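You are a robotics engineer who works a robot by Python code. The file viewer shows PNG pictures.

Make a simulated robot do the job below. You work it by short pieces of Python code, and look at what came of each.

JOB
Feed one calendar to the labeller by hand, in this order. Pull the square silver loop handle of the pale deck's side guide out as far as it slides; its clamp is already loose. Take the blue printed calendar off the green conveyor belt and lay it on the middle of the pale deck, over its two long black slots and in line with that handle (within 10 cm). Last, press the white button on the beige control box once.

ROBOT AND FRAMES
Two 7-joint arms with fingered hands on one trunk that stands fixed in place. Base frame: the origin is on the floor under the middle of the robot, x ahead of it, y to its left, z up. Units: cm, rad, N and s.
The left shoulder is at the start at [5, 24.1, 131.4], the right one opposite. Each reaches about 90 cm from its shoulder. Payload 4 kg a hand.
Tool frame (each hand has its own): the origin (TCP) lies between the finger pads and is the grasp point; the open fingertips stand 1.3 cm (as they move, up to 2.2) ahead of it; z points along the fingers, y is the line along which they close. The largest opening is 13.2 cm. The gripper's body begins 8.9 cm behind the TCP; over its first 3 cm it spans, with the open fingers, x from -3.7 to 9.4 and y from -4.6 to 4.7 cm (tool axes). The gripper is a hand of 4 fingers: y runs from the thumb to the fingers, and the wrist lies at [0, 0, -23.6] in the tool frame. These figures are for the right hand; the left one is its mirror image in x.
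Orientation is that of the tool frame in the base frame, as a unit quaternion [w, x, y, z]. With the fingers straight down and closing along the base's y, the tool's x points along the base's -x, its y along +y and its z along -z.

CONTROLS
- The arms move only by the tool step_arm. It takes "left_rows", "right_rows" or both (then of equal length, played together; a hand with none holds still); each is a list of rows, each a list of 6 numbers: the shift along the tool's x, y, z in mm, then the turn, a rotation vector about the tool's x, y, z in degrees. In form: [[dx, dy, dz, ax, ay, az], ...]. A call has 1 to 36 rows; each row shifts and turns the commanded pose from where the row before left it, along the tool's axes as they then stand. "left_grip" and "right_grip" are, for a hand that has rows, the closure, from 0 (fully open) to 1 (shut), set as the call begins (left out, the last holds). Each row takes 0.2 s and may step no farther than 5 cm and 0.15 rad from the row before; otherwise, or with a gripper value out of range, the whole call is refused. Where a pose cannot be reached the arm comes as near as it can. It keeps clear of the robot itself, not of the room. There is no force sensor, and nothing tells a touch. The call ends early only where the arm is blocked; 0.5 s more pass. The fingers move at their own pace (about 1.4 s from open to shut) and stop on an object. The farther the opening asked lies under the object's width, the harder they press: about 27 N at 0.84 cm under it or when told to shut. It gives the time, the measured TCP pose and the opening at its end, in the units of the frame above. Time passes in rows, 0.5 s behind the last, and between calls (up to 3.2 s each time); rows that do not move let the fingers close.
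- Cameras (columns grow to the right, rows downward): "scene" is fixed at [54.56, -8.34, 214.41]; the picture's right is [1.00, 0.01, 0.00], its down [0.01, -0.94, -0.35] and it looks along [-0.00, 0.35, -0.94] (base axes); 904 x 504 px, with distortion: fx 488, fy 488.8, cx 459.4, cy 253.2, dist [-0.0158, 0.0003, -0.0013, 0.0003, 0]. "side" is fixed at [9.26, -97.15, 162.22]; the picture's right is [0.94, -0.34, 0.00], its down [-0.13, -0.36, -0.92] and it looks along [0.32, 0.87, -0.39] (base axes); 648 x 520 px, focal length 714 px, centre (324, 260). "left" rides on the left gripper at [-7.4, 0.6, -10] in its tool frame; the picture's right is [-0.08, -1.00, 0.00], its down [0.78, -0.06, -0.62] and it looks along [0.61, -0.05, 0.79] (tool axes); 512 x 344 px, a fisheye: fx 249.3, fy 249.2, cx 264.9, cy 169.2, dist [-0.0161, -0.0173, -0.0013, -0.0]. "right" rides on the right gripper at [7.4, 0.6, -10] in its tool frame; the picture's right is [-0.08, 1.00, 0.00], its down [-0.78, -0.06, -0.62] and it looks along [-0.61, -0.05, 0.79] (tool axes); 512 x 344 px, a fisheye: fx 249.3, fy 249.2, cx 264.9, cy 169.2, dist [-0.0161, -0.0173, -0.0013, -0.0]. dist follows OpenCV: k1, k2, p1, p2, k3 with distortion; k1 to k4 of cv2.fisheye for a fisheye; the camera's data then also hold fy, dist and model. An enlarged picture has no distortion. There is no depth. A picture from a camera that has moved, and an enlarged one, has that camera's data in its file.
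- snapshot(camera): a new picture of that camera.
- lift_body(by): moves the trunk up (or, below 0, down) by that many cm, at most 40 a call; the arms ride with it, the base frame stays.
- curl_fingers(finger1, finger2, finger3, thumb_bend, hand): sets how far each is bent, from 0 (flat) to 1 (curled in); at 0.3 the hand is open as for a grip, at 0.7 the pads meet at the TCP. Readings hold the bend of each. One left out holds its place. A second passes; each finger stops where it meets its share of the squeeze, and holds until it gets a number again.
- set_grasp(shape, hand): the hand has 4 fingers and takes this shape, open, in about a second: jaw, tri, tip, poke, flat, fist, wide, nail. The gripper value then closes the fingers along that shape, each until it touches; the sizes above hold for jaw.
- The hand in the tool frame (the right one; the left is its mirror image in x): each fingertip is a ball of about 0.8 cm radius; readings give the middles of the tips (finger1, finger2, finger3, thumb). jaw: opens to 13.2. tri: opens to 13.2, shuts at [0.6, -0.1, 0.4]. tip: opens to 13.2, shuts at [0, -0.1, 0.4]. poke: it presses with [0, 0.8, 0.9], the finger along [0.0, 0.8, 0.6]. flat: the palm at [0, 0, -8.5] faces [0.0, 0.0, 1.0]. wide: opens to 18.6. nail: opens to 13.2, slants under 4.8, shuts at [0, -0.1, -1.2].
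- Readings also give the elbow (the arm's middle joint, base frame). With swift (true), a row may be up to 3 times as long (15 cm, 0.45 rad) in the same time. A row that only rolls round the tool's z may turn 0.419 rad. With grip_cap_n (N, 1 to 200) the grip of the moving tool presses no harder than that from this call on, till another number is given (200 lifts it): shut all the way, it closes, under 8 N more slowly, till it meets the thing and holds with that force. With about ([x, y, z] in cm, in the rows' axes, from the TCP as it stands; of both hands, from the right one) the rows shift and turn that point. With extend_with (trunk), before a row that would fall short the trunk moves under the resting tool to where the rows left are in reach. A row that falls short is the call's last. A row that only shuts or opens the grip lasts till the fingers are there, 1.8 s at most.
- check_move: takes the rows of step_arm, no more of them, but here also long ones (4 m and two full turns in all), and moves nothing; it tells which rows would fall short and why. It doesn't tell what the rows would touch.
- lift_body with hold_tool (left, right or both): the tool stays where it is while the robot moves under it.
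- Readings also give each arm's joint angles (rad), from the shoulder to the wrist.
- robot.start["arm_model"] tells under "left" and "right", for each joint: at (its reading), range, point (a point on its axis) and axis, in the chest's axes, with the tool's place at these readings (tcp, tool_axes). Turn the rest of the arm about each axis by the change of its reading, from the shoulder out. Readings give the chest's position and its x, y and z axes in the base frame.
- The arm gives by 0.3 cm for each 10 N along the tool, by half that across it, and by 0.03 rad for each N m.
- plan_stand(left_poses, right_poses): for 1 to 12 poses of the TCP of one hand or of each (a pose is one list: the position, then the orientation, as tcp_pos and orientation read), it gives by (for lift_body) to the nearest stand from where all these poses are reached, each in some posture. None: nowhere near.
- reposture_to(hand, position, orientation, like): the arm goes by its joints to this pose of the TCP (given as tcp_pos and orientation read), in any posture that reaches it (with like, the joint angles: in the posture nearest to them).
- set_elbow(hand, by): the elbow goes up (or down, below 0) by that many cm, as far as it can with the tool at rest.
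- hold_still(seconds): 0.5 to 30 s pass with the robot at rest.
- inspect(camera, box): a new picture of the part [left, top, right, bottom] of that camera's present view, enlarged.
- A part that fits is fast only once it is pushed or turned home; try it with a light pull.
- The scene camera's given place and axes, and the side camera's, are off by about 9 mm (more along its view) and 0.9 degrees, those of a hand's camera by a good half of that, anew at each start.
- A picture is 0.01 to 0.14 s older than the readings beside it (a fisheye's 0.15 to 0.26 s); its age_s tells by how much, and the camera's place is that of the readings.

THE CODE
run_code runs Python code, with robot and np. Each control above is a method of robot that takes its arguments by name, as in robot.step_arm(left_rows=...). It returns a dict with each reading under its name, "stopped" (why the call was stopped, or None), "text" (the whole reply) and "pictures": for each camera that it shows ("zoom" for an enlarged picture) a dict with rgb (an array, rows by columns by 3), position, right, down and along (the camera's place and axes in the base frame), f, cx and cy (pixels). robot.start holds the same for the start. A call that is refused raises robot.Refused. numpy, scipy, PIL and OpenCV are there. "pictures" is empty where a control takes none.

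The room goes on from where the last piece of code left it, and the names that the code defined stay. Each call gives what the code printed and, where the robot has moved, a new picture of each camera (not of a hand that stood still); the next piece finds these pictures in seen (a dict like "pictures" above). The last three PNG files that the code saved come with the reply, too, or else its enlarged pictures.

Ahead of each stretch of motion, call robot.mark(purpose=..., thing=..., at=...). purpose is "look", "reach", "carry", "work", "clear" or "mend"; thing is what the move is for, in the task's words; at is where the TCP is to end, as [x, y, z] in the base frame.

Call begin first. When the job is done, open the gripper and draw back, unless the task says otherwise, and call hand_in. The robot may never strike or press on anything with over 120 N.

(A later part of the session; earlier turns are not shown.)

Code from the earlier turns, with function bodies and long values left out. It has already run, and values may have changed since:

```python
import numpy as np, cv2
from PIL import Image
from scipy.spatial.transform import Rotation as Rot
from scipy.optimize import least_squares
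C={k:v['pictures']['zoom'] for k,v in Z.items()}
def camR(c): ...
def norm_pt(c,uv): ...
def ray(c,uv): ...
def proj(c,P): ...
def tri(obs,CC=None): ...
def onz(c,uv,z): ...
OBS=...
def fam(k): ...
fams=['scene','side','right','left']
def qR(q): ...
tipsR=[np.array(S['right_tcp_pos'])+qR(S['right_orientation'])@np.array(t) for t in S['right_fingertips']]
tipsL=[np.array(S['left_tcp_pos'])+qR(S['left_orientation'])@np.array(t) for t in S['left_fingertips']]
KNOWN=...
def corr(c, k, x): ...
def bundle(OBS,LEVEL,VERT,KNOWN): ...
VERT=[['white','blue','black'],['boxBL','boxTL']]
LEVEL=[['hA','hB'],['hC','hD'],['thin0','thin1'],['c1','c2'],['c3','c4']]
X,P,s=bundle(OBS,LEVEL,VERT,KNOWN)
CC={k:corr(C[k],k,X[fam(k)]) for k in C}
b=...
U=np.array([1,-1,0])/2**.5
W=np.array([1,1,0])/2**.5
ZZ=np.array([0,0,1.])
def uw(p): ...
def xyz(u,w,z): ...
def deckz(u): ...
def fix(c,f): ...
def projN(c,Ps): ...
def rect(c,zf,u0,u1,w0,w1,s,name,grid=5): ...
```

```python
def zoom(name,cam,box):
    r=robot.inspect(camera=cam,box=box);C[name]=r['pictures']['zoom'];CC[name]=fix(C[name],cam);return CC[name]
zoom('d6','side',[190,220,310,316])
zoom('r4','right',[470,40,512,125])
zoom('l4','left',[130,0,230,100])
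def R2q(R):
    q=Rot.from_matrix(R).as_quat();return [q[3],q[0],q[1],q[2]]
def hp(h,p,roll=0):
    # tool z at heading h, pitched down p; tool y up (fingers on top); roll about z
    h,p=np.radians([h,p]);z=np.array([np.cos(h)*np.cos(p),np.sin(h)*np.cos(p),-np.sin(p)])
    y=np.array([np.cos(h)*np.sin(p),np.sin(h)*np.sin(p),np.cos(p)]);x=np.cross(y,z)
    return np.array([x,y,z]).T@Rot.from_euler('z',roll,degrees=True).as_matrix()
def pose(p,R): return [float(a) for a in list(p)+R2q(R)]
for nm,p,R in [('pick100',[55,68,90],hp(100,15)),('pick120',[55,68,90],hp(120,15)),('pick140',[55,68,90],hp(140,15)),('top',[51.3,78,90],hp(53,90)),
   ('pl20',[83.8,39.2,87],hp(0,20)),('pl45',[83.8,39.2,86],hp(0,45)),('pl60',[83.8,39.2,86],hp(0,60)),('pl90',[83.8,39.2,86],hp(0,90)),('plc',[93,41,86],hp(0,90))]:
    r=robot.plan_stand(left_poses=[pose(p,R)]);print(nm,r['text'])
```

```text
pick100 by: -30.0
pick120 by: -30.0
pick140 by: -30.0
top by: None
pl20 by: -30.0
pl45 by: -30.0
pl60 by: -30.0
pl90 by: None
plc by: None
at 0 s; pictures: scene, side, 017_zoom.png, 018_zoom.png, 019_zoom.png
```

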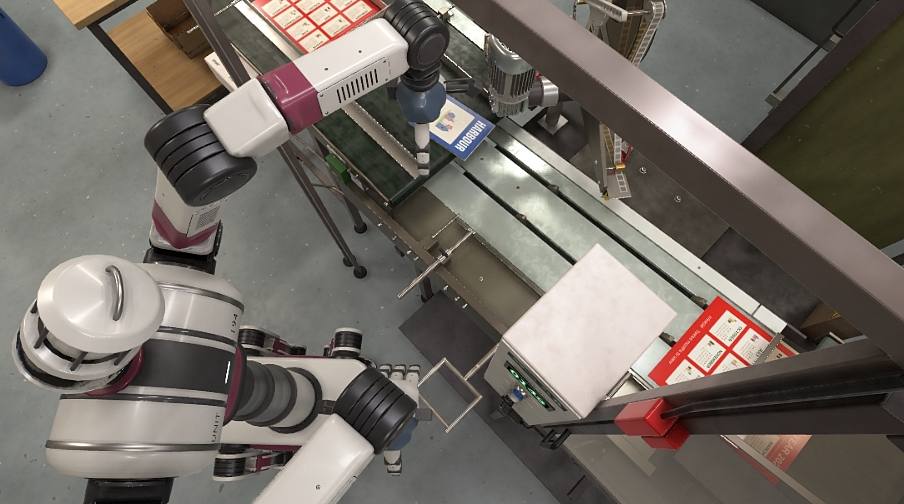

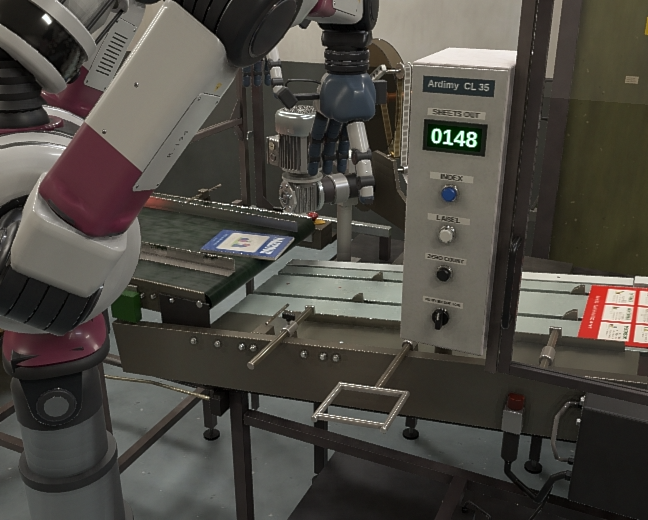

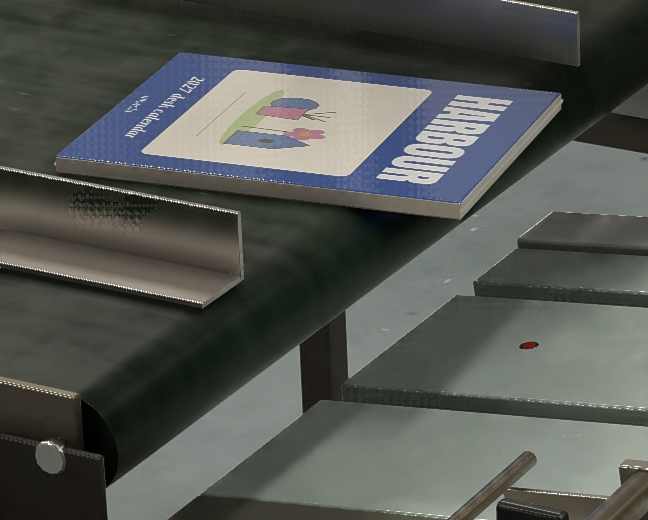

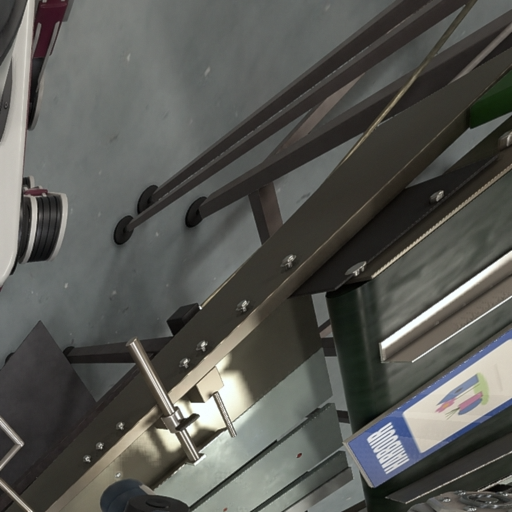

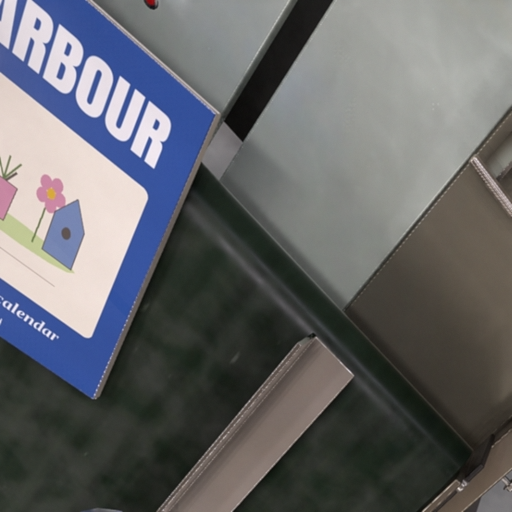

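```python
def T(obs):
    p,r=tri(obs,CC);return uw(p),p,r
print('rail top end',T([('d6',(240,212)),('l4',(310,335)),('r4',(381,345))]))
print('rail foot end',T([('d6',(203,306)),('l4',(353,375))]))
print('axle',T([('d6',(50,457)),('r4',(356,268)),('s4',(148,38))]))
print('c1 top',T([('d6',(461,204)),('l4',(216,114)),('s2',(434,303))]))
print('c3 top',T([('d6',(56,157)),('l4',(94,398)),('s2',(245,177))]))
o,d=ray(CC['d6'],(461,219));p=P['c1'];print('c1 bottom z',(o+d*((p-o)[:2]@d[:2])/(d[:2]@d[:2])))
# roller silhouette tangents in (u,z)
L=[]
for k,uv in [('l4',(202,166)),('l4',(343,309)),('l4',(472,452)),('d6',(112,483)),('d6',(345,310)),('d6',(455,225)),('r4',(327,295)),('r4',(354,432)),('s2',(200,463)),('s2',(300,386)),('s2',(400,303))]:
    o,d=ray(CC[k],uv);o=uw(o)[[0,2]];d=uw(d)[[0,2]];d/=np.linalg.norm(d);n=np.array([-d[1],d[0]]);L.append((o,n))
def rr(x): return [ (o-[x[0],89.6-x[1]])@n-x[1] for o,n in L]
s_=least_squares(rr,[-12.5,3]);print('roller u,r',s_.x,np.array(rr(s_.x)))
print('motor hub',T([('d4',(196,428)),('s2',(524,100))]))
print('motor top',T([('d4',(240,191)),('scene',(512,35))]))
print('estop',T([('d2',(512,88)),('s2',(680,16))]))
for h in [0,30,60]:
  for zt in [86]:
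    lo,hi=40,120
    for i in range(7):
        m=(lo+hi)/2;p=[5+m*np.cos(np.radians(h)),24+m*np.sin(np.radians(h)),zt]
        r=robot.plan_stand(left_poses=[pose(p,hp(h,90))])
        if r['by'] is None: hi=m
        else: lo=m;b=r['by']
    print(h,zt,lo,b)
```

```text
rail top end (array([-12.61,  73.52,  91.88]), array([43.07, 60.91, 91.88]), array([1.79, 1.13, 2.55]))
rail foot end (array([-12.9 ,  71.29,  90.01]), array([41.28, 59.53, 90.01]), array([0.06, 0.06]))
axle (array([-13.95,  60.3 ,  87.24]), array([32.77, 52.51, 87.24]), array([0.07, 0.04, 0.03]))
c1 top (array([-7.42, 85.6 , 90.42]), array([55.28, 65.78, 90.42]), array([0.02, 0.07, 0.06]))
c3 top (array([-28.18,  82.43,  90.46]), array([38.37, 78.21, 90.46]), array([0.01, 0.05, 0.06]))
c1 bottom z [55.28 65.78 89.63]
roller u,r [-13.74   2.38] [-0.16  0.15 -0.16  0.01  0.11  0.04 -0.19 -0.16 -0.16  0.25  0.28]
motor hub (array([-11.39,  98.97, 102.26]), array([ 61.92,  78.04, 102.26]), array([0.43, 0.43]))
motor top (array([ -8.43, 101.67, 125.34]), array([ 65.93,  77.85, 125.34]), array([0.4, 0.4]))
estop (array([-15.12, 124.71,  88.19]), array([77.49, 98.88, 88.19]), array([0.55, 0.55]))
0 86 76.25 -30.0
30 86 74.375 -30.0
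60 86 68.125 -30.0
at 0 s; pictures: scene, side
```

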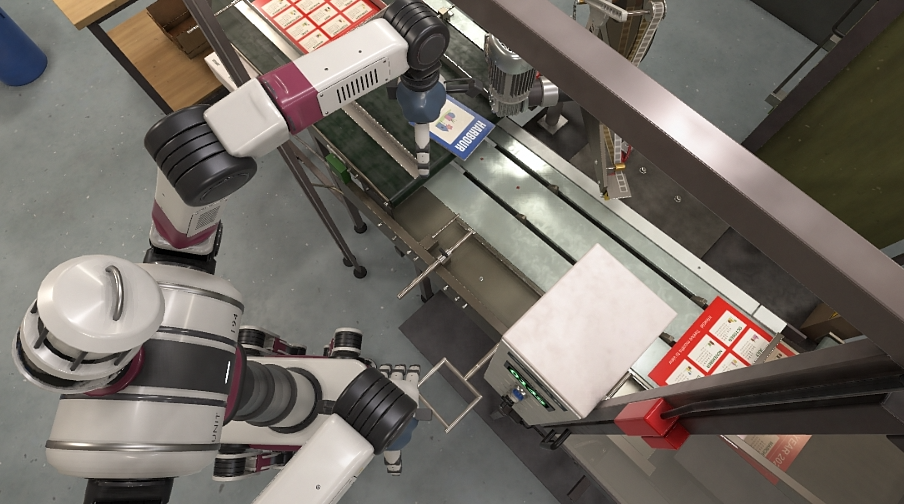

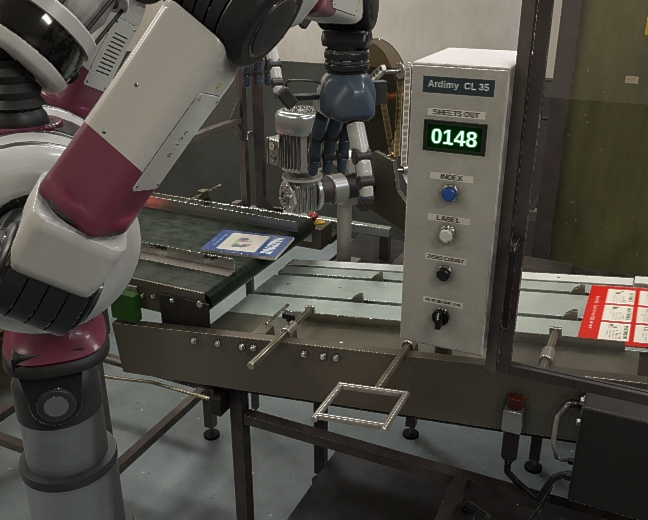

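```python
zoom('r5','right',[440,120,512,250])
zoom('s5','scene',[560,90,700,220])
zoom('d7','side',[270,140,420,270])
```

```text
at 0 s; pictures: 052_zoom.png, 053_zoom.png, 054_zoom.png
```

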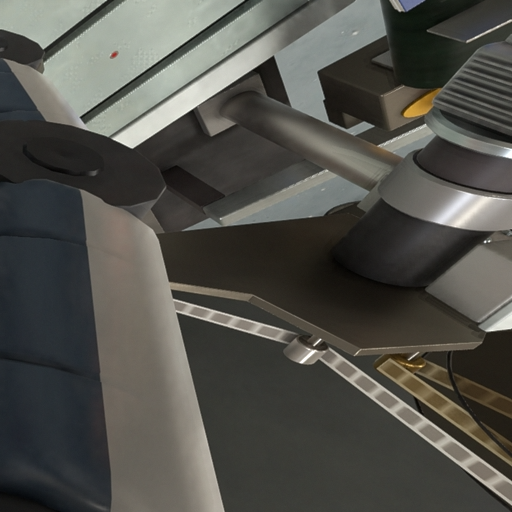

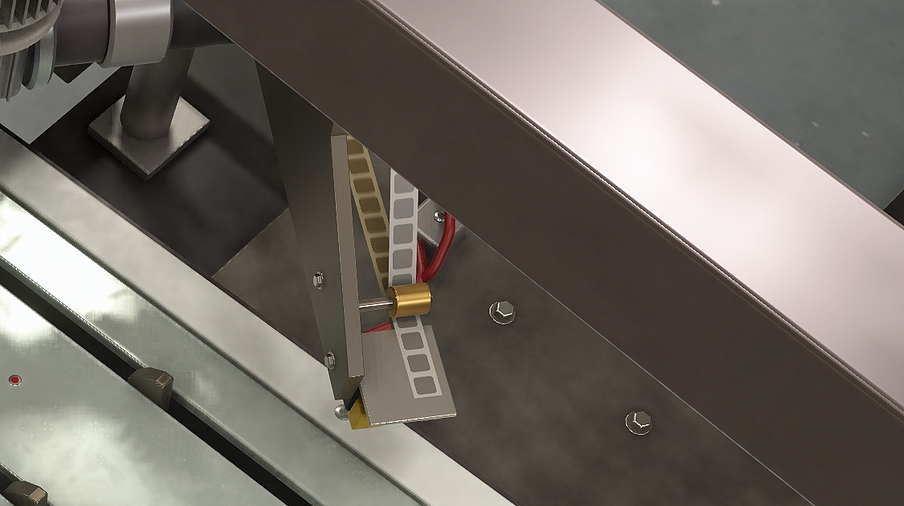

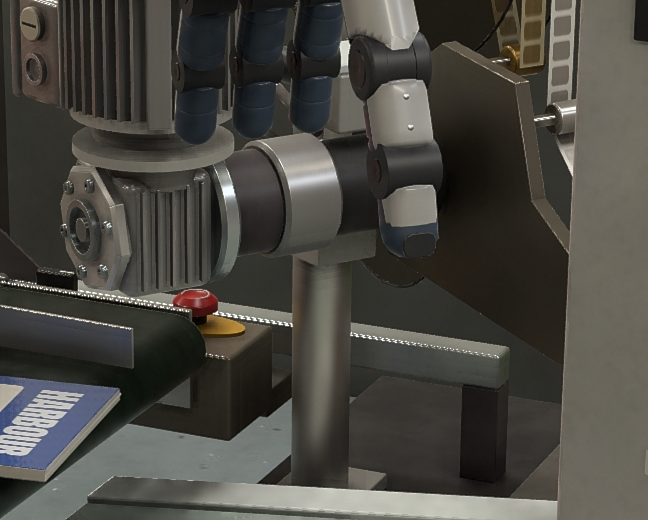

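```python
a=T([('d7',(523,80)),('s5',(339,135)),('r5',(357,352))]);print('plate top corner',a)
b=T([('d7',(540,200)),('s5',(351,306)),('r5',(250,298))]);print('plate corner2',b)
def onplane(k,uv,p0,n):
    o,d=ray(CC[k],uv);return o+d*((p0-o)@n)/(d@n)
dv=b[1]-a[1];print(dv)
n=np.array([1.,0,0])
for uv in [(354,376),(343,400),(342,411),(357,428),(370,424)]:
    p=onplane('s5',uv,b[1],n);print(uv,p,uw(p),deckz(uw(p)[0]))
for uv in [(440,288),(558,360)]:
    p=onplane('d7',uv,b[1]-[.5,0,0],n);print(uv,p,uw(p),deckz(uw(p)[0]))
h=T([('d7',(82,230)),('s2',(524,100))]);print('hub',h)
for uv in [(100,290),(90,168)]: p=onplane('d7',uv,h[1],n);print(p,uw(p))
for uv in [(130,293),(205,282)]: p=onplane('d7',uv,h[1]-[0,3.5,0],np.array([0,1.,0]));print(p,uw(p))
print('rail top',uw(onplane('d6',(240,212),xyz(-12.9,74.3,90),U)))
```

```text
plate top corner (array([ 16.82, 106.25, 113.88]), array([ 87.03,  63.24, 113.88]), array([0.18, 1.52, 1.45]))
plate corner2 (array([ 21.39, 100.38, 108.63]), array([ 86.1 ,  55.86, 108.63]), array([1.3 , 4.45, 3.43]))
[-0.92 -7.38 -5.25]
(354, 376) [ 86.1   42.77 118.57] [ 30.64  91.12 118.57] 83.63234118800108
(343, 400) [ 86.1   42.45 116.26] [ 30.87  90.9  116.26] 83.66046348772711
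(342, 411) [ 86.1   41.92 115.9 ] [ 31.24  90.53 115.9 ] 83.70645709769421
(357, 428) [ 86.1   39.67 118.24] [ 32.83  88.93 118.24] 83.90510724206537
(370, 424) [ 86.1   38.8  120.47] [ 33.45  88.32 120.47] 83.98133261734627
(440, 288) [85.6  72.31 96.89] [  9.4  111.66  96.89] 80.98649675259776
(558, 360) [85.6  54.02 98.16] [22.33 98.73 98.16] 82.59676151756386
hub (array([-11.38,  99.23, 101.91]), array([ 62.13,  78.21, 101.91]), array([0.23, 0.23]))
[62.13 75.19 98.7 ] [-9.24 97.1  98.7 ]
[ 62.13  76.81 106.68] [-10.38  98.24 106.68]
[64.06 74.71 98.41] [-7.53 98.13 98.41]
[69.37 74.71 98.53] [ -3.78 101.88  98.53]
rail top [-12.9   74.87  93.21]
at 0 s; pictures: none, as the robot has not moved
```

```python
for o in [[('d7',(445,43)),('r5',(482,345))],[('d7',(523,80)),('r5',(357,352))],[('d7',(540,200)),('r5',(250,298))],[('d7',(562,117)),('r5',(303,351))],[('d7',(540,200)),('s5',(339,135)),('r5',(250,298))]]:
    a=T(o);print(a,proj(CC['s5'],a[1]))
b=a
for uv in [(351,306),(354,376),(343,400),(342,411),(357,428),(370,424)]:
    p=onplane('s5',uv,b[1],n);print(uv,p,uw(p),deckz(uw(p)[0]))
for uv in [(440,288),(558,360)]:
    p=onplane('d7',uv,b[1]-[.5,0,0],n);print(uv,p,uw(p),deckz(uw(p)[0]))
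```

```text
(array([  6.2 , 120.03, 111.91]), array([ 89.26,  80.49, 111.91]), array([0.19, 0.19])) [324.96 -79.95]
(array([ 13.78, 114.7 , 111.29]), array([ 90.85,  71.36, 111.29]), array([0.01, 0.01])) [357.88  40.01]
(array([ 15.66, 113.86, 103.48]), array([ 91.58,  69.44, 103.48]), array([0.11, 0.11])) [338.29 136.23]
(array([ 16.16, 116.43, 108.83]), array([ 93.76,  70.9 , 108.83]), array([0.29, 0.29])) [391.62  70.51]
(array([ 15.62, 114.01, 103.43]), array([ 91.66,  69.57, 103.43]), array([0.11, 0.01, 0.11])) [339.02 135.1 ]
(351, 306) [ 91.66  56.7  102.52] [ 24.72 104.9  102.52] 82.89481084355518
(354, 376) [ 91.66  51.83 101.79] [ 28.16 101.46 101.79] 83.32346011512483
(343, 400) [91.66 51.45 99.07] [ 28.43 101.2   99.07] 83.35654334483067
(342, 411) [91.66 50.84 98.65] [ 28.86 100.76  98.65] 83.41065048323559
(357, 428) [ 91.66  48.19 101.4 ] [ 30.74  98.89 101.4 ] 83.64434361720224
(370, 424) [ 91.66  47.17 104.02] [ 31.46  98.17 104.02] 83.73401557235518
(440, 288) [91.16 84.61 92.13] [  4.63 124.29  92.13] 80.39187308734346
(558, 360) [91.16 65.   93.49] [ 18.5  110.42  93.49] 82.11923916001653
at 0 s; pictures: none, as the robot has not moved
```

```python
inc=np.radians(7.0)
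UD=U*np.cos(inc)+ZZ*np.sin(inc);ND=-U*np.sin(inc)+ZZ*np.cos(inc)
Rh=np.array([-UD,W,-ND]).T
print(np.linalg.det(Rh))
ph=xyz(36.25,31.55,88.55)
Lp=[pose([55.9,70.3,90],hp(120,18)),pose([84.3,37.6,86.5],hp(21,25)),pose([84.3,37.6,86.5],hp(21,60)),pose([70,50,95],hp(70,10))]
print(robot.plan_stand(left_poses=Lp)['by'])
Rp=[pose(ph,Rh),pose(ph-W*9,Rh)]
print(robot.plan_stand(right_poses=Rp)['by'])
print(robot.plan_stand(left_poses=Lp,right_poses=Rp+Rp)['by'])
for R in [hp(45,0),hp(45,20),hp(45,0,90),hp(45,0,-90),hp(45,53),hp(45,0,180)]:
    print(robot.plan_stand(right_poses=[pose(P['white'],R)])['by'],robot.plan_stand(left_poses=Lp,right_poses=Rp+[pose(P['white'],R),pose(P['white']-W*8,R)])['by'])
```

```text
0.9999999999999998
-30.0
-10.0
-30.0
0.0 -30.0
0.0 -30.0
0.0 -30.0
0.0 -30.0
0.0 -30.0
0.0 -30.0
at 0 s; pictures: scene, side
```

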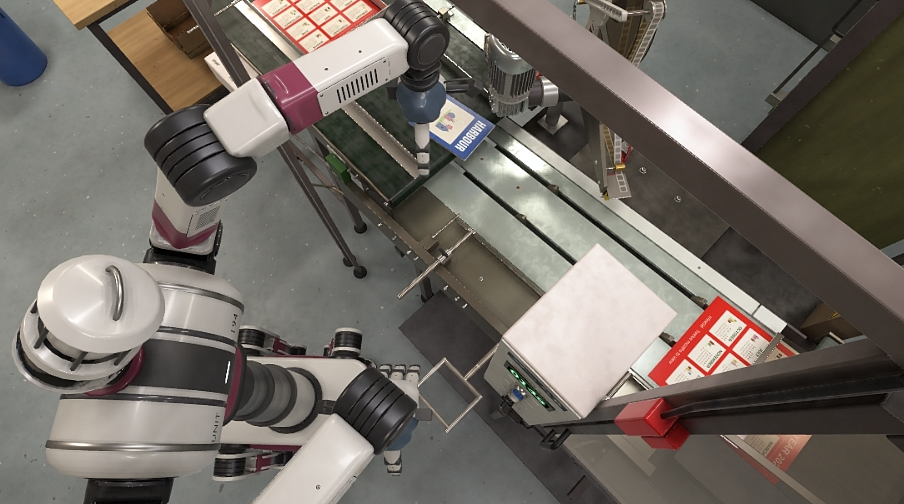

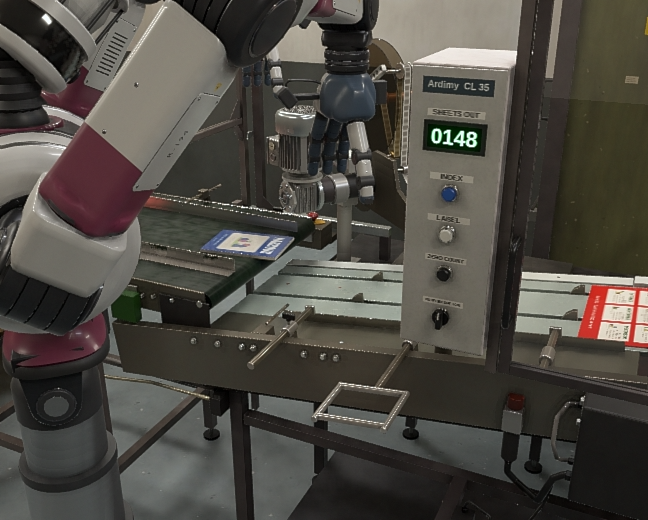

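```python
robot.mark(purpose='reach',thing='square silver loop handle',at=[45.6,-6.3,102.8])
r=robot.lift_body(by=-20);print(r['text'])
```

```text
time_s: 3.0
left_tcp_pos: [47.82, 41.87, 118.21]
left_orientation: [0.002, 0.001, 1.0, 0.001]
left_opening: 13.17
left_shape: jaw
left_bend: [0.3, 0.3, 0.3, 0.3]
left_fingertips: [[-2.32, 7.36, 0.45], [-0.08, 7.36, 0.48], [2.28, 7.44, 0.6], [-0.04, -7.6, 0.4]]
left_joint angles: [2.965, -0.286, -1.005, 1.59, 0.532, -1.531, 0.616]
left_elbow: [28.41, 17.04, 140.44]
right_tcp_pos: [45.38, -6.24, 112.79]
right_orientation: [0.001, 0.001, 1.0, 0.001]
right_opening: 13.19
right_shape: jaw
right_bend: [0.3, 0.3, 0.3, 0.3]
right_fingertips: [[2.27, 7.38, 0.49], [0.0, 7.41, 0.53], [-2.23, 7.39, 0.51], [0.07, -7.53, 0.38]]
right_joint angles: [2.967, 0.328, 0.991, 1.808, -0.565, -1.37, -0.529]
right_elbow: [27.96, -32.57, 140.36]
trunk travel left (down, up): [-12.5, 22.6]
chest position: [10.07, 0.03, 111.54]
chest axes: [[0.9621, 0.0, -0.2728], [0.0, 1.0, -0.0001], [0.2728, 0.0001, 0.9621]]
at 3 s; pictures: scene, right, left, side
```

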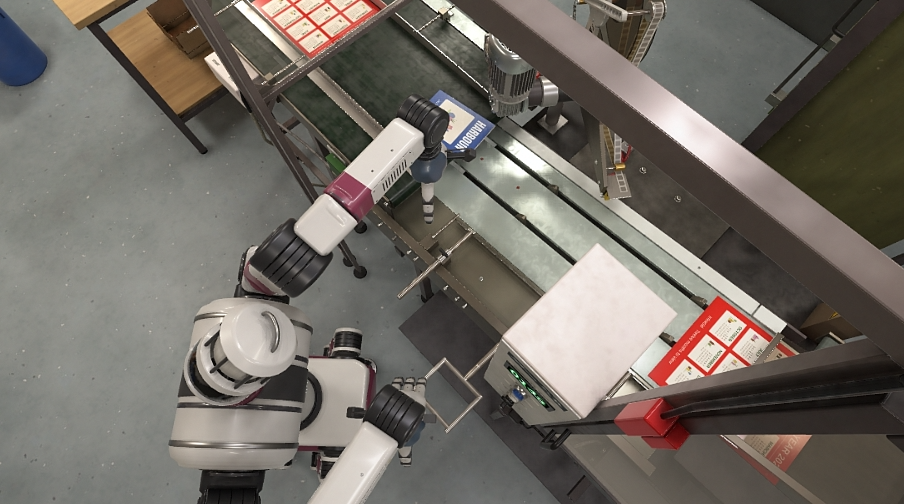

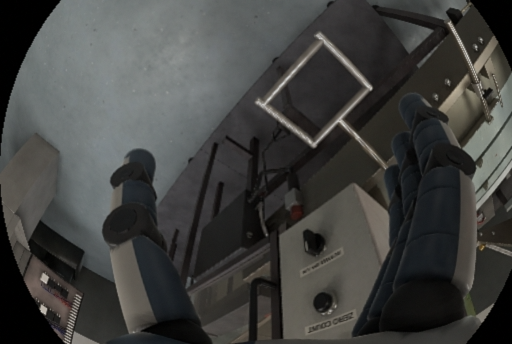

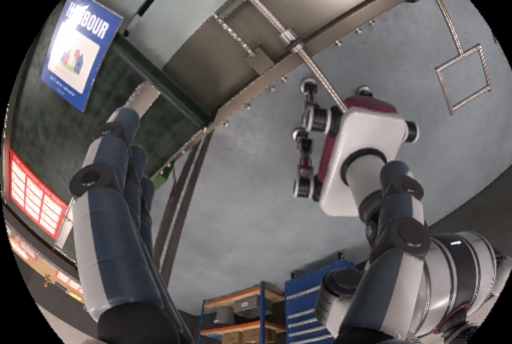

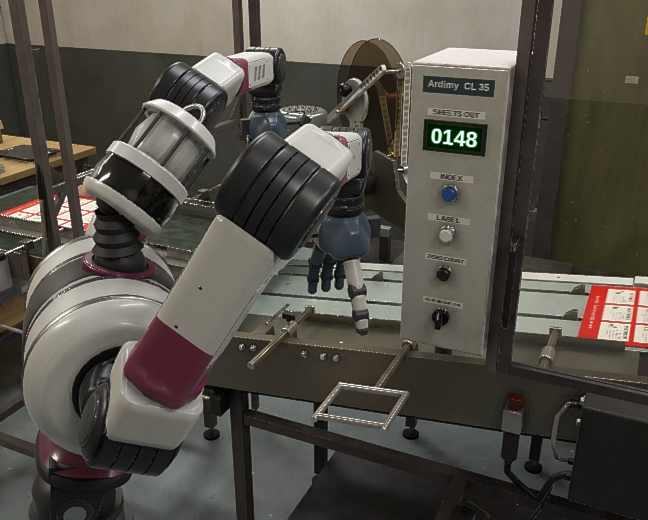

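```python
last=r
zoom('r6','right',[245,20,400,175])
zoom('l5','left',[420,20,512,125])
zoom('l6','left',[30,0,170,120])
for k in ['hA','hB','hC','hD','hJ']: print(k,proj(CC['r6'],P[k]),proj(CC['l5'],P[k]))
for k in ['c1','c2','c3','c4']: print(k,proj(CC['l6'],P[k]))
```

```text
hA [216.05 116.53] [206.73 489.46]
hB [356.8  271.23] [189.59 426.58]
hC [189.06 438.08] [332.42 343.14]
hD [ 47.67 323.7 ] [328.71 432.26]
hJ [257.69 366.75] [257.96 383.47]
c1 [358.6  345.19]
c2 [175.04 198.13]
c3 [317.5  487.63]
c4 [180.86 410.57]
at 3 s; pictures: 073_zoom.png, 074_zoom.png, 075_zoom.png
```

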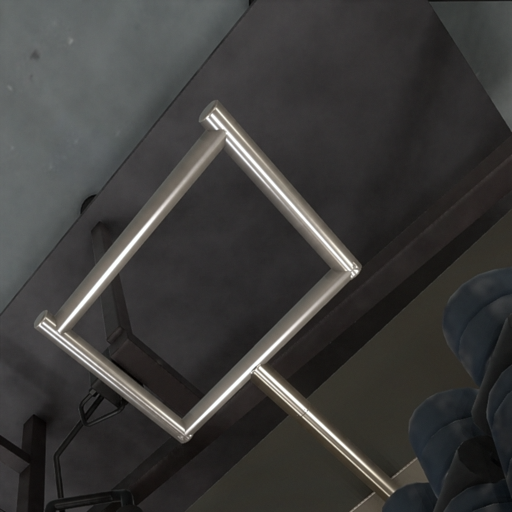

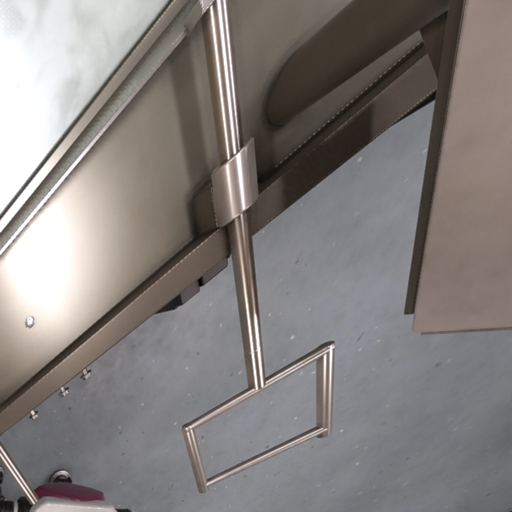

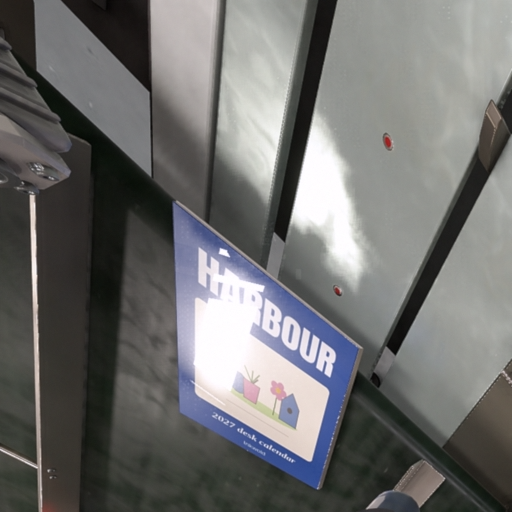

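```python
OBS['hA']+=[('r6',(210,114)),('l5',(203,490))]
OBS['hB']+=[('r6',(355,269)),('l5',(187,428))]
OBS['hC']+=[('r6',(185,436)),('l5',(332,345))]
OBS['hD']+=[('r6',(42,321)),('l5',(325,433))]
OBS['hJ']+=[('r6',(256,369)),('l5',(257,387))]
OBS['c1']=[o for o in OBS['c1'] if o[0]!='r3']+[('l6',(359,347)),('d6',(461,204)),('l4',(216,114))]
OBS['c2']+=[('l6',(173,201)),('d6',(561,93))]
OBS['c3']+=[('l6',(317,489)),('d6',(56,157)),('l4',(94,398))]
OBS['c4']+=[('l6',(180,412)),('d6',(181,53))]
OBS['red1']+=[('l6',(338,291)),('d6',(529,345))]
OBS['red2']+=[('l6',(388,142))]
OBS['boltw']+=[('l5',(30,322))]
X,P,s=bundle(OBS,LEVEL,VERT,KNOWN)
for f in fams: print(f,np.degrees(X[f][:3]),X[f][3:])
CC={k:corr(C[k],k,X[fam(k)]) for k in C}
for n in P: print(n,P[n],uw(P[n]),np.round(max(np.linalg.norm(proj(CC[k],P[n])-uv) for k,uv in OBS[n]),1))
for uv in [(216,138),(58,322)]: print(uw(onplane('r6',uv,(P['hA']+P['hC'])/2,ND)))
from scipy.spatial.transform import Slerp
from scipy.interpolate import CubicSpline,PchipInterpolator
def cur(h,r=None):
    r=r or last
    return np.array(r[h+'_tcp_pos'],float),qR(np.array(r[h+'_orientation'],float))
def torows(p0,R0,poses):
    rows=[]
    for p,R in poses:
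        d=R0.T@(p-p0)*10;a=np.degrees(Rot.from_matrix(R0.T@R).as_rotvec())
        rows.append([float(v) for v in list(d)+list(a)]);p0,R0=p,R
    return rows
def path(p0,R0,wps,n=None,v=3.0,wv=6.0,ease=True):
    # smooth path through waypoints [(p,R)], at most v cm and wv deg per row
    ps=np.array([p0]+[np.array(w[0],float) for w in wps]);Rs=Rot.from_matrix([R0]+[w[1] for w in wps])
    seg=[max(np.linalg.norm(ps[i+1]-ps[i])/v,np.degrees((Rs[i].inv()*Rs[i+1]).magnitude())/wv,1e-3) for i in range(len(wps))]
    t=np.r_[0,np.cumsum(seg)]
    f=PchipInterpolator(t,ps);sl=Slerp(t,Rs)
    if n is None: n=max(2,int(np.ceil(t[-1]*(1.25 if ease else 1))))
    s=np.arange(1,n+1)/n
    if ease: s=.5*s+.5*(3*s*s-2*s**3)
    tt=np.minimum(s*t[-1],t[-1])
    return [(f(a),sl(a).as_matrix()) for a in tt]
def show(r):
    print('t',r['time_s'],'stopped',r['stopped'])
    for h in ['left','right']:
        p,R=cur(h,r);print(h,p,'uw',uw(p),'z',R[:,2],'y',R[:,1],'open',r[h+'_opening'],'bend',r[h+'_bend'],'\n   q',r[h+'_joint angles'],'elbow',r[h+'_elbow'],'\n   tips',r[h+'_fingertips'])
    print('chest',r['chest position'])
p0,R0=cur('right')
ph=xyz(36.25,31.9,88.5)
poses=path(p0,R0,[(ph+ND*7,Rh),(ph,Rh)])
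rows=torows(p0,R0,poses);print(len(rows))
print(robot.check_move(right_rows=rows+torows(ph,Rh,[(ph-W*9,Rh)]))['text'])
```

```text
scene [ 0.   -0.03 -0.69] [0.15 0.47 0.61]
side [-0.56 -0.03  0.19] [-0.15 -0.16 -0.11]
right [-0.09 -0.54  0.13] [-0.14  0.19  0.1 ]
left [-0.13 -0.23 -0.01] [-0.14 -0.76  0.05]
hA [42.86  0.75 87.69] [29.78 30.84 87.69] 2.5
hB [51.06  9.17 87.75] [29.62 42.59 87.75] 2.2
hC [60.37 -0.11 89.34] [42.77 42.61 89.34] 1.2
hD [51.97 -8.35 89.24] [42.66 30.84 89.24] 2.4
c1 [55.2  65.59 90.47] [-7.34 85.41 90.47] 1.6
c2 [64.1  77.64 90.43] [ -9.57 100.23  90.43] 3.0
c3 [38.28 78.11 90.49] [-28.17  82.31  90.49] 0.9
c4 [47.2  90.15 90.47] [-30.37  97.12  90.47] 0.9
red1 [60.69 73.21 78.77] [-8.85 94.68 78.77] 0.6
red2 [71.72 62.17 80.69] [ 6.76 94.68 80.69] 0.5
white [ 64.93  -1.97 119.96] [ 47.31  44.52 119.96] 0.5
blue [ 64.97  -1.96 127.08] [ 47.33  44.56 127.08] 1.1
black [ 64.9   -1.94 112.96] [ 47.27  44.52 112.96] 0.8
rod2end [37.93 25.72 85.04] [ 8.63 45.01 85.04] 1.6
boxBL [60.63  3.9  98.73] [40.11 45.63 98.73] 5.8
bolt1 [50.36 28.95 83.3 ] [15.14 56.08 83.3 ] 1.0
bolt3 [55.69 23.62 84.2 ] [22.68 56.08 84.2 ] 1.8
boltw [60.47 32.32 82.5 ] [19.9  65.61 82.5 ] 3.0
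bolt2 [53.56 25.7  83.84] [19.69 56.04 83.84] 1.0
bolt0 [41.46 37.84 81.74] [ 2.56 56.07 81.74] 0.9
bolt00 [39.35 39.99 81.34] [-0.45 56.1  81.34] 1.9
thin1 [53.98 51.33 83.95] [ 1.88 74.47 83.95] 1.3
thin0 [46.53 44.   83.92] [ 1.79 64.01 83.92] 1.5
knob [49.95 37.71 88.63] [ 8.65 61.98 88.63] 1.0
lug1 [72.84 50.58 84.2 ] [15.74 87.27 84.2 ] 2.0
hJ [56.29  4.12 88.43] [36.88 42.72 88.43] 2.2
gblock [77.55 25.53 88.89] [36.79 72.89 88.89] 1.6
gblock2 [57.55 45.34 85.82] [ 8.63 72.75 85.82] 1.2
boxTL [ 60.68   3.98 146.6 ] [ 40.1   45.72 146.6 ] 0.9
[30.31 31.75 87.78]
[42.16 31.48 89.24]
13
every row is in reach
right fingertips at the last pose, as now bent (base frame): [[45.6, -2.8, 87.6], [47.2, -4.4, 87.9], [48.9, -6.0, 88.2], [36.7, -15.0, 88.1]]
at 3 s; pictures: scene, side
```

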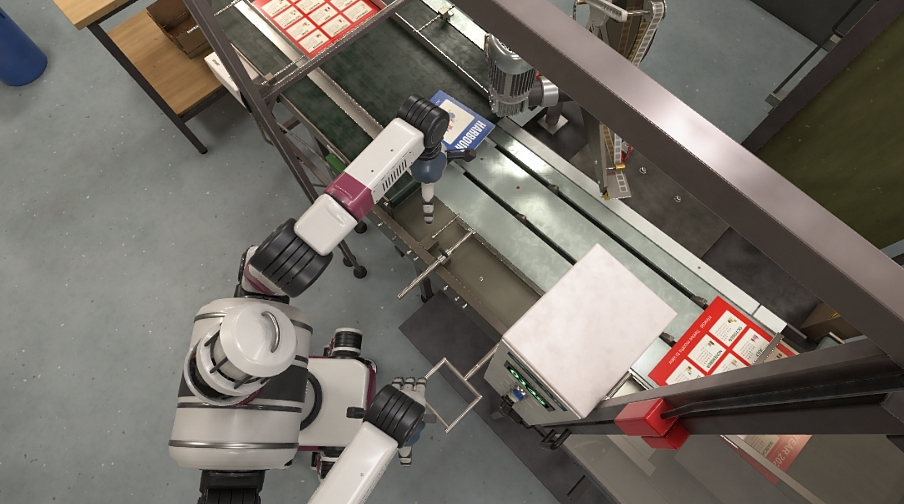

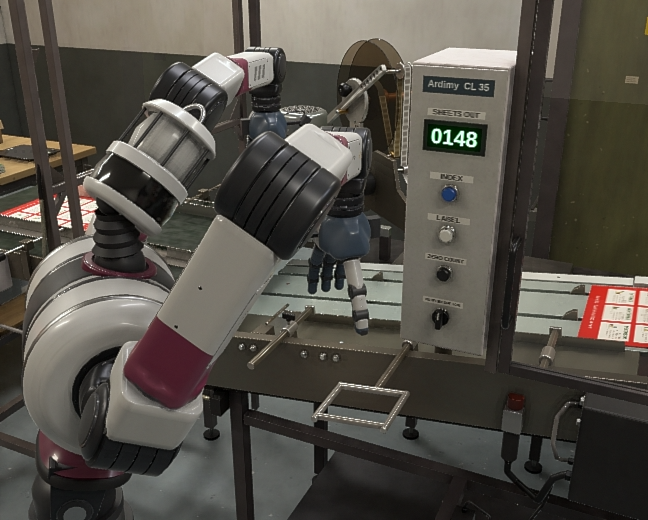

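```python
ph=xyz(36.25,31.65,88.5)
robot.mark(purpose='reach',thing='square silver loop handle',at=ph.tolist())
poses=path(p0,R0,[(ph+ND*7,Rh),(ph,Rh)])
last=robot.step_arm(right_rows=torows(p0,R0,poses),right_grip=0.55);show(last)
cmd={'right':(ph.copy(),Rh.copy())}
zoom('r7','right',[150,40,380,220])
zoom('d8','side',[290,320,440,440])
```

```text
t 6.1 stopped None
left [ 47.9   41.94 118.17] uw [  4.21  63.53 118.17] z [ 0.  0. -1.] y [-0.  1.  0.] open 13.17 bend [0.3, 0.3, 0.3, 0.3] 
   q [2.96, -0.284, -1.002, 1.59, 0.532, -1.529, 0.618] elbow [28.12, 16.71, 140.64] 
   tips [[-2.32, 7.36, 0.45], [-0.08, 7.36, 0.48], [2.28, 7.44, 0.6], [-0.04, -7.6, 0.4]]
right [48.09 -3.36 88.45] uw [36.38 31.63 88.45] z [ 0.09 -0.09 -0.99] y [ 0.71  0.71 -0.  ] open 5.9 bend [0.52, 0.52, 0.52, 0.52] 
   q [2.59, 0.063, 0.827, 1.99, -1.059, -0.867, 0.658] elbow [38.71, -23.96, 132.59] 
   tips [[2.3, 3.66, 0.44], [-0.02, 3.66, 0.51], [-2.34, 3.7, 0.47], [0.0, -4.03, 0.41]]
chest [9.99, -0.03, 111.64]
at 6 s; pictures: scene, right, side, 079_zoom.png, 080_zoom.png
```

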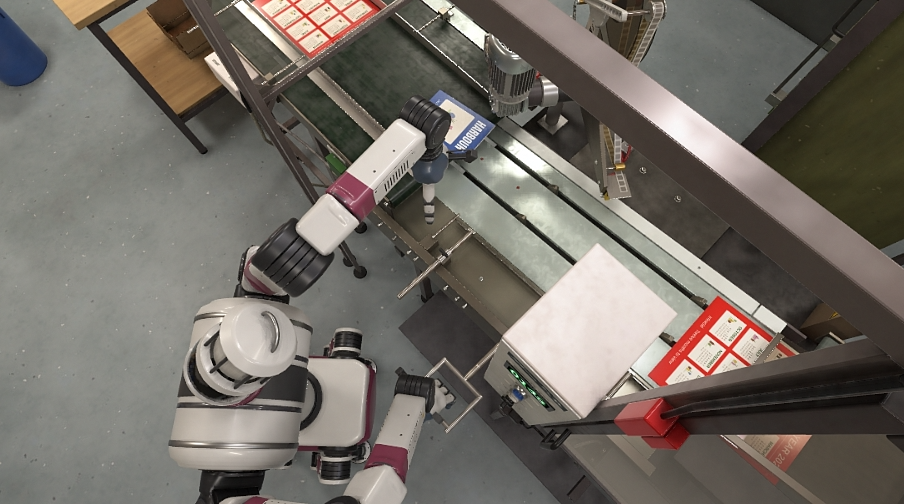

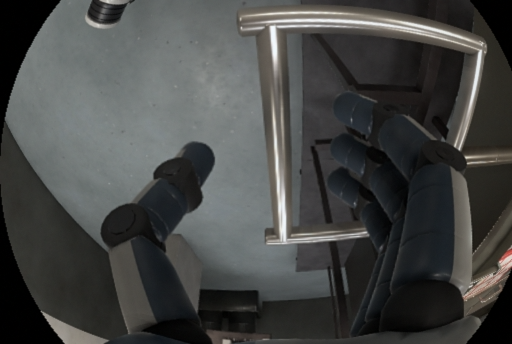

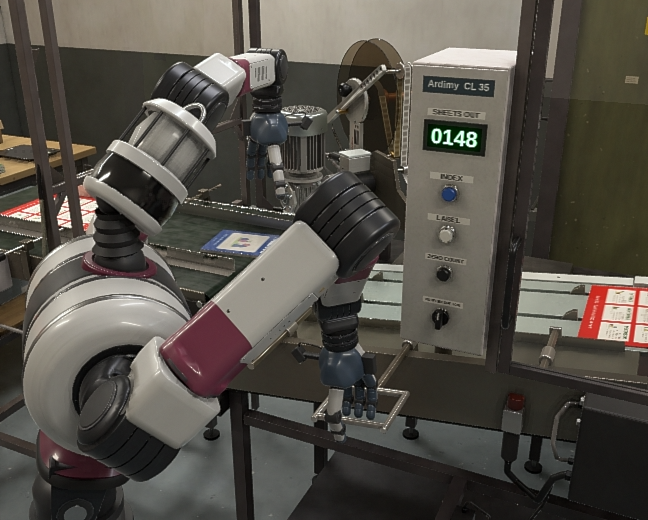

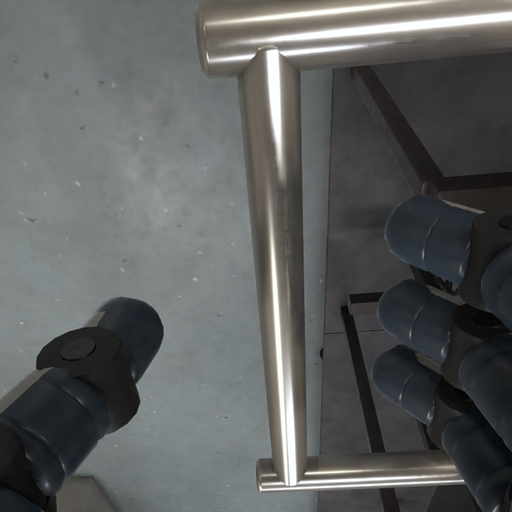

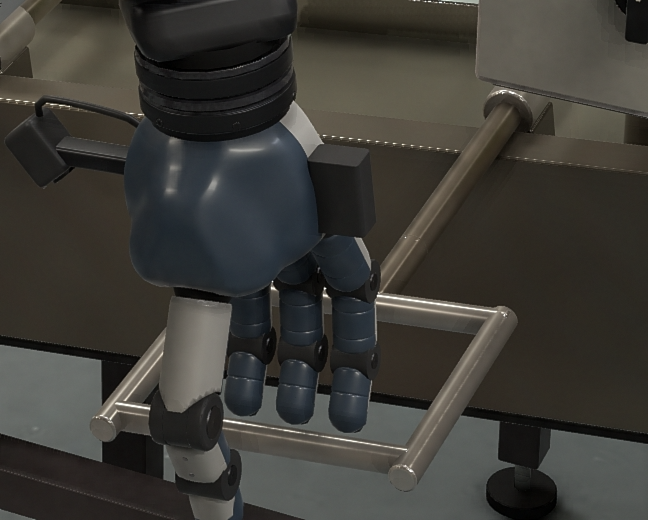

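```python
p,R=cur('right')
for o in [[('r7',(203,40)),('d8',(103,428))],[('r7',(259,475)),('d8',(403,478))]]:
    a=T(o);print(a,R.T@(a[1]-p))
for k in ['hA','hD']: print(proj(CC['r7'],P[k]),proj(CC['d8'],P[k]))
for t in last['right_fingertips']: print(proj(CC['r7'],p+R@t),proj(CC['d8'],p+R@t))
```

```text
(array([29.86, 30.83, 87.67]), array([42.92,  0.69, 87.67]), array([0.1, 0.1])) [ 6.57 -0.78 -0.04]
(array([42.69, 30.83, 89.32]), array([51.99, -8.38, 89.32]), array([0.14, 0.14])) [-6.36 -0.81 -0.08]
[199.1   29.12] [103.8  426.61]
[256.57 469.45] [404.53 476.62]
[409.52 226.05] [246.54 393.67]
[398.53 304.79] [298.84 403.04]
[391.97 369.2 ] [352.07 409.69]
[124.94 324.49] [222.98 507.64]
at 6 s; pictures: none, as the robot has not moved
```

```python
def go(h,wps,grip=None,n=None,v=3.0,wv=6.0,ease=True,extra=None,check=False,pre=0,**kw):
    p0,R0=cmd[h];poses=[(p0,R0)]*pre+path(p0,R0,wps,n=n,v=v,wv=wv,ease=ease)
    rows=torows(p0,R0,poses)
    if check: print(len(rows),robot.check_move(**{h+'_rows':rows})['text']);return
    a={h+'_rows':rows};a.update(kw)
    if grip is not None: a[h+'_grip']=grip
    global last
    last=robot.step_arm(**a);cmd[h]=(np.array(poses[-1][0]),poses[-1][1]);return last
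def lag(h):
    p,R=cur(h);pc,Rc=cmd[h]
    return uw(p-pc),np.degrees(Rot.from_matrix(Rc.T@R).as_rotvec())
def rep(h):
    print('t',last['time_s'],last['stopped'],'uw',uw(cur(h)[0]),'lag',*lag(h),'open',last[h+'_opening'],'bend',last[h+'_bend'],'tips',last[h+'_fingertips'])
robot.mark(purpose='reach',thing='square silver loop handle',at=ph.tolist())
last=robot.step_arm(right_rows=[[0]*6],right_grip=1.0);rep('right')
robot.mark(purpose='work',thing='square silver loop handle',at=(ph-W*8).tolist())
go('right',[(ph-W*3,Rh)],n=5);rep('right')
zoom('s6','scene',[385,195,535,320]);
```

```text
t 9.0 None uw [36.36 31.64 87.97] lag [ 0.11 -0.01 -0.53] [ 0.18 -0.03 -0.26] open 0.41 bend [0.7, 0.7, 0.7, 0.71] tips [[2.26, 0.93, 0.48], [-0.01, 0.9, 0.48], [-2.34, 0.85, 0.53], [-0.02, -0.71, 0.11]]
t 10.5 None uw [36.56 29.19 87.85] lag [ 0.31  0.54 -0.65] [ 0.11  0.12 -0.25] open 0.34 bend [0.68, 0.68, 0.69, 0.75] tips [[2.37, 1.14, 0.48], [-0.03, 1.09, 0.51], [-2.3, 1.04, 0.49], [0.04, -0.35, -0.01]]
at 10 s; pictures: scene, right, side, 084_zoom.png
```

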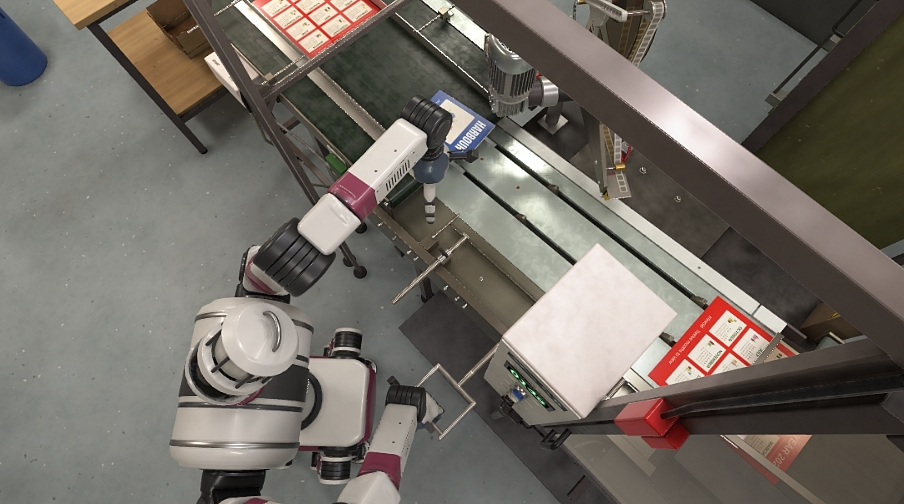

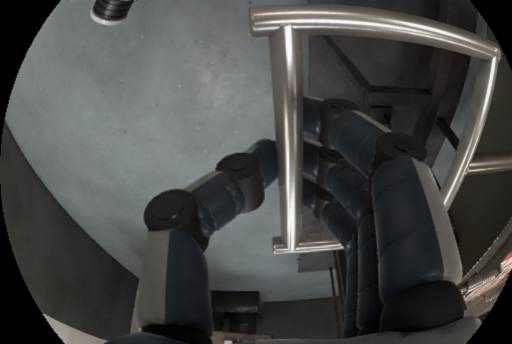

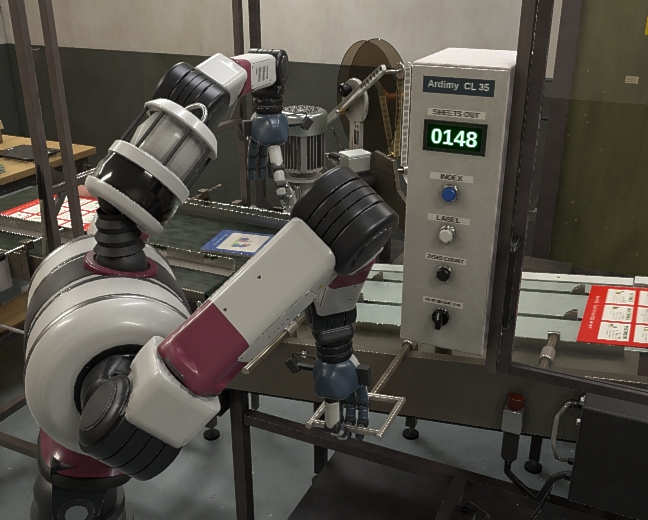

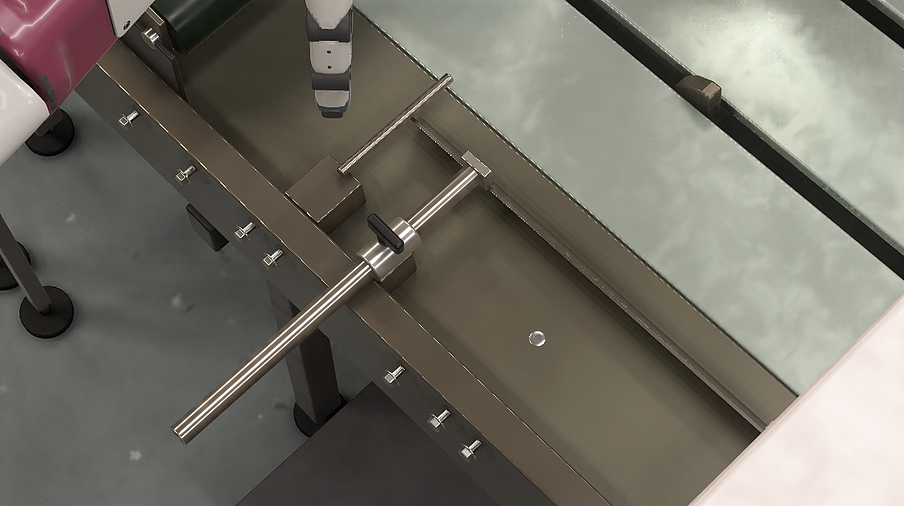

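```python
def rodpos(c):
    # slide a patch of the rod's free end along the rod in the rectified picture
    def strip(c,w0,w1):
        us=np.arange(6.5,10.8,.05);ws=np.arange(w0,w1,.05);uu,ww=np.meshgrid(us,ws)
        m=projN(c,(uu[...,None]*U+ww[...,None]*W+85.1*ZZ).reshape(-1,3)).reshape(uu.shape+(2,)).astype(np.float32)
        return cv2.remap(np.ascontiguousarray(c['rgb']),m[...,0],m[...,1],cv2.INTER_LINEAR)
    t=strip(CC['s4'],43.5,47.5);im=strip(c,32,49)
    res=cv2.matchTemplate(im,t,cv2.TM_CCOEFF_NORMED).ravel()
    return round(43.5-(32+res.argmax()*.05),2),round(float(res.max()),2)
prev=rodpos(CC['s6']);print(prev)
pulled=3
for step in [2,1.2,1.0,1.0,0.8]:
    pulled+=step
    go('right',[(ph-W*pulled-ND*0.3,Rh)],n=3);rep('right')
    now=rodpos(zoom('s6','scene',[385,195,535,320]));print('cmd',pulled,'rod',now)
    if now[0]-prev[0]<step*0.6 or lag('right')[0][1]>0.95 or last['stopped']: break
    prev=now
```

```text
(np.float64(2.15), 0.98)
t 11.5 None uw [36.58 27.08 87.73] lag [ 0.29  0.43 -0.47] [ 0.07  0.01 -0.25] open 0.31 bend [0.68, 0.68, 0.69, 0.76] tips [[2.37, 1.14, 0.48], [-0.03, 1.09, 0.51], [-2.3, 1.04, 0.49], [0.02, -0.06, -0.08]]
cmd 5 rod (np.float64(3.95), 0.96)
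t 12.5 None uw [36.54 26.53 87.53] lag [ 0.26  1.08 -0.67] [ 0.11  0.12 -0.25] open 0.28 bend [0.66, 0.66, 0.67, 0.77] tips [[2.31, 1.39, 0.46], [0.02, 1.37, 0.61], [-2.25, 1.26, 0.48], [0.06, 0.3, -0.24]]
cmd 6.2 rod (np.float64(4.0), 0.96)
at 13 s; pictures: scene, right, side, 087_zoom.png, 089_zoom.png
```

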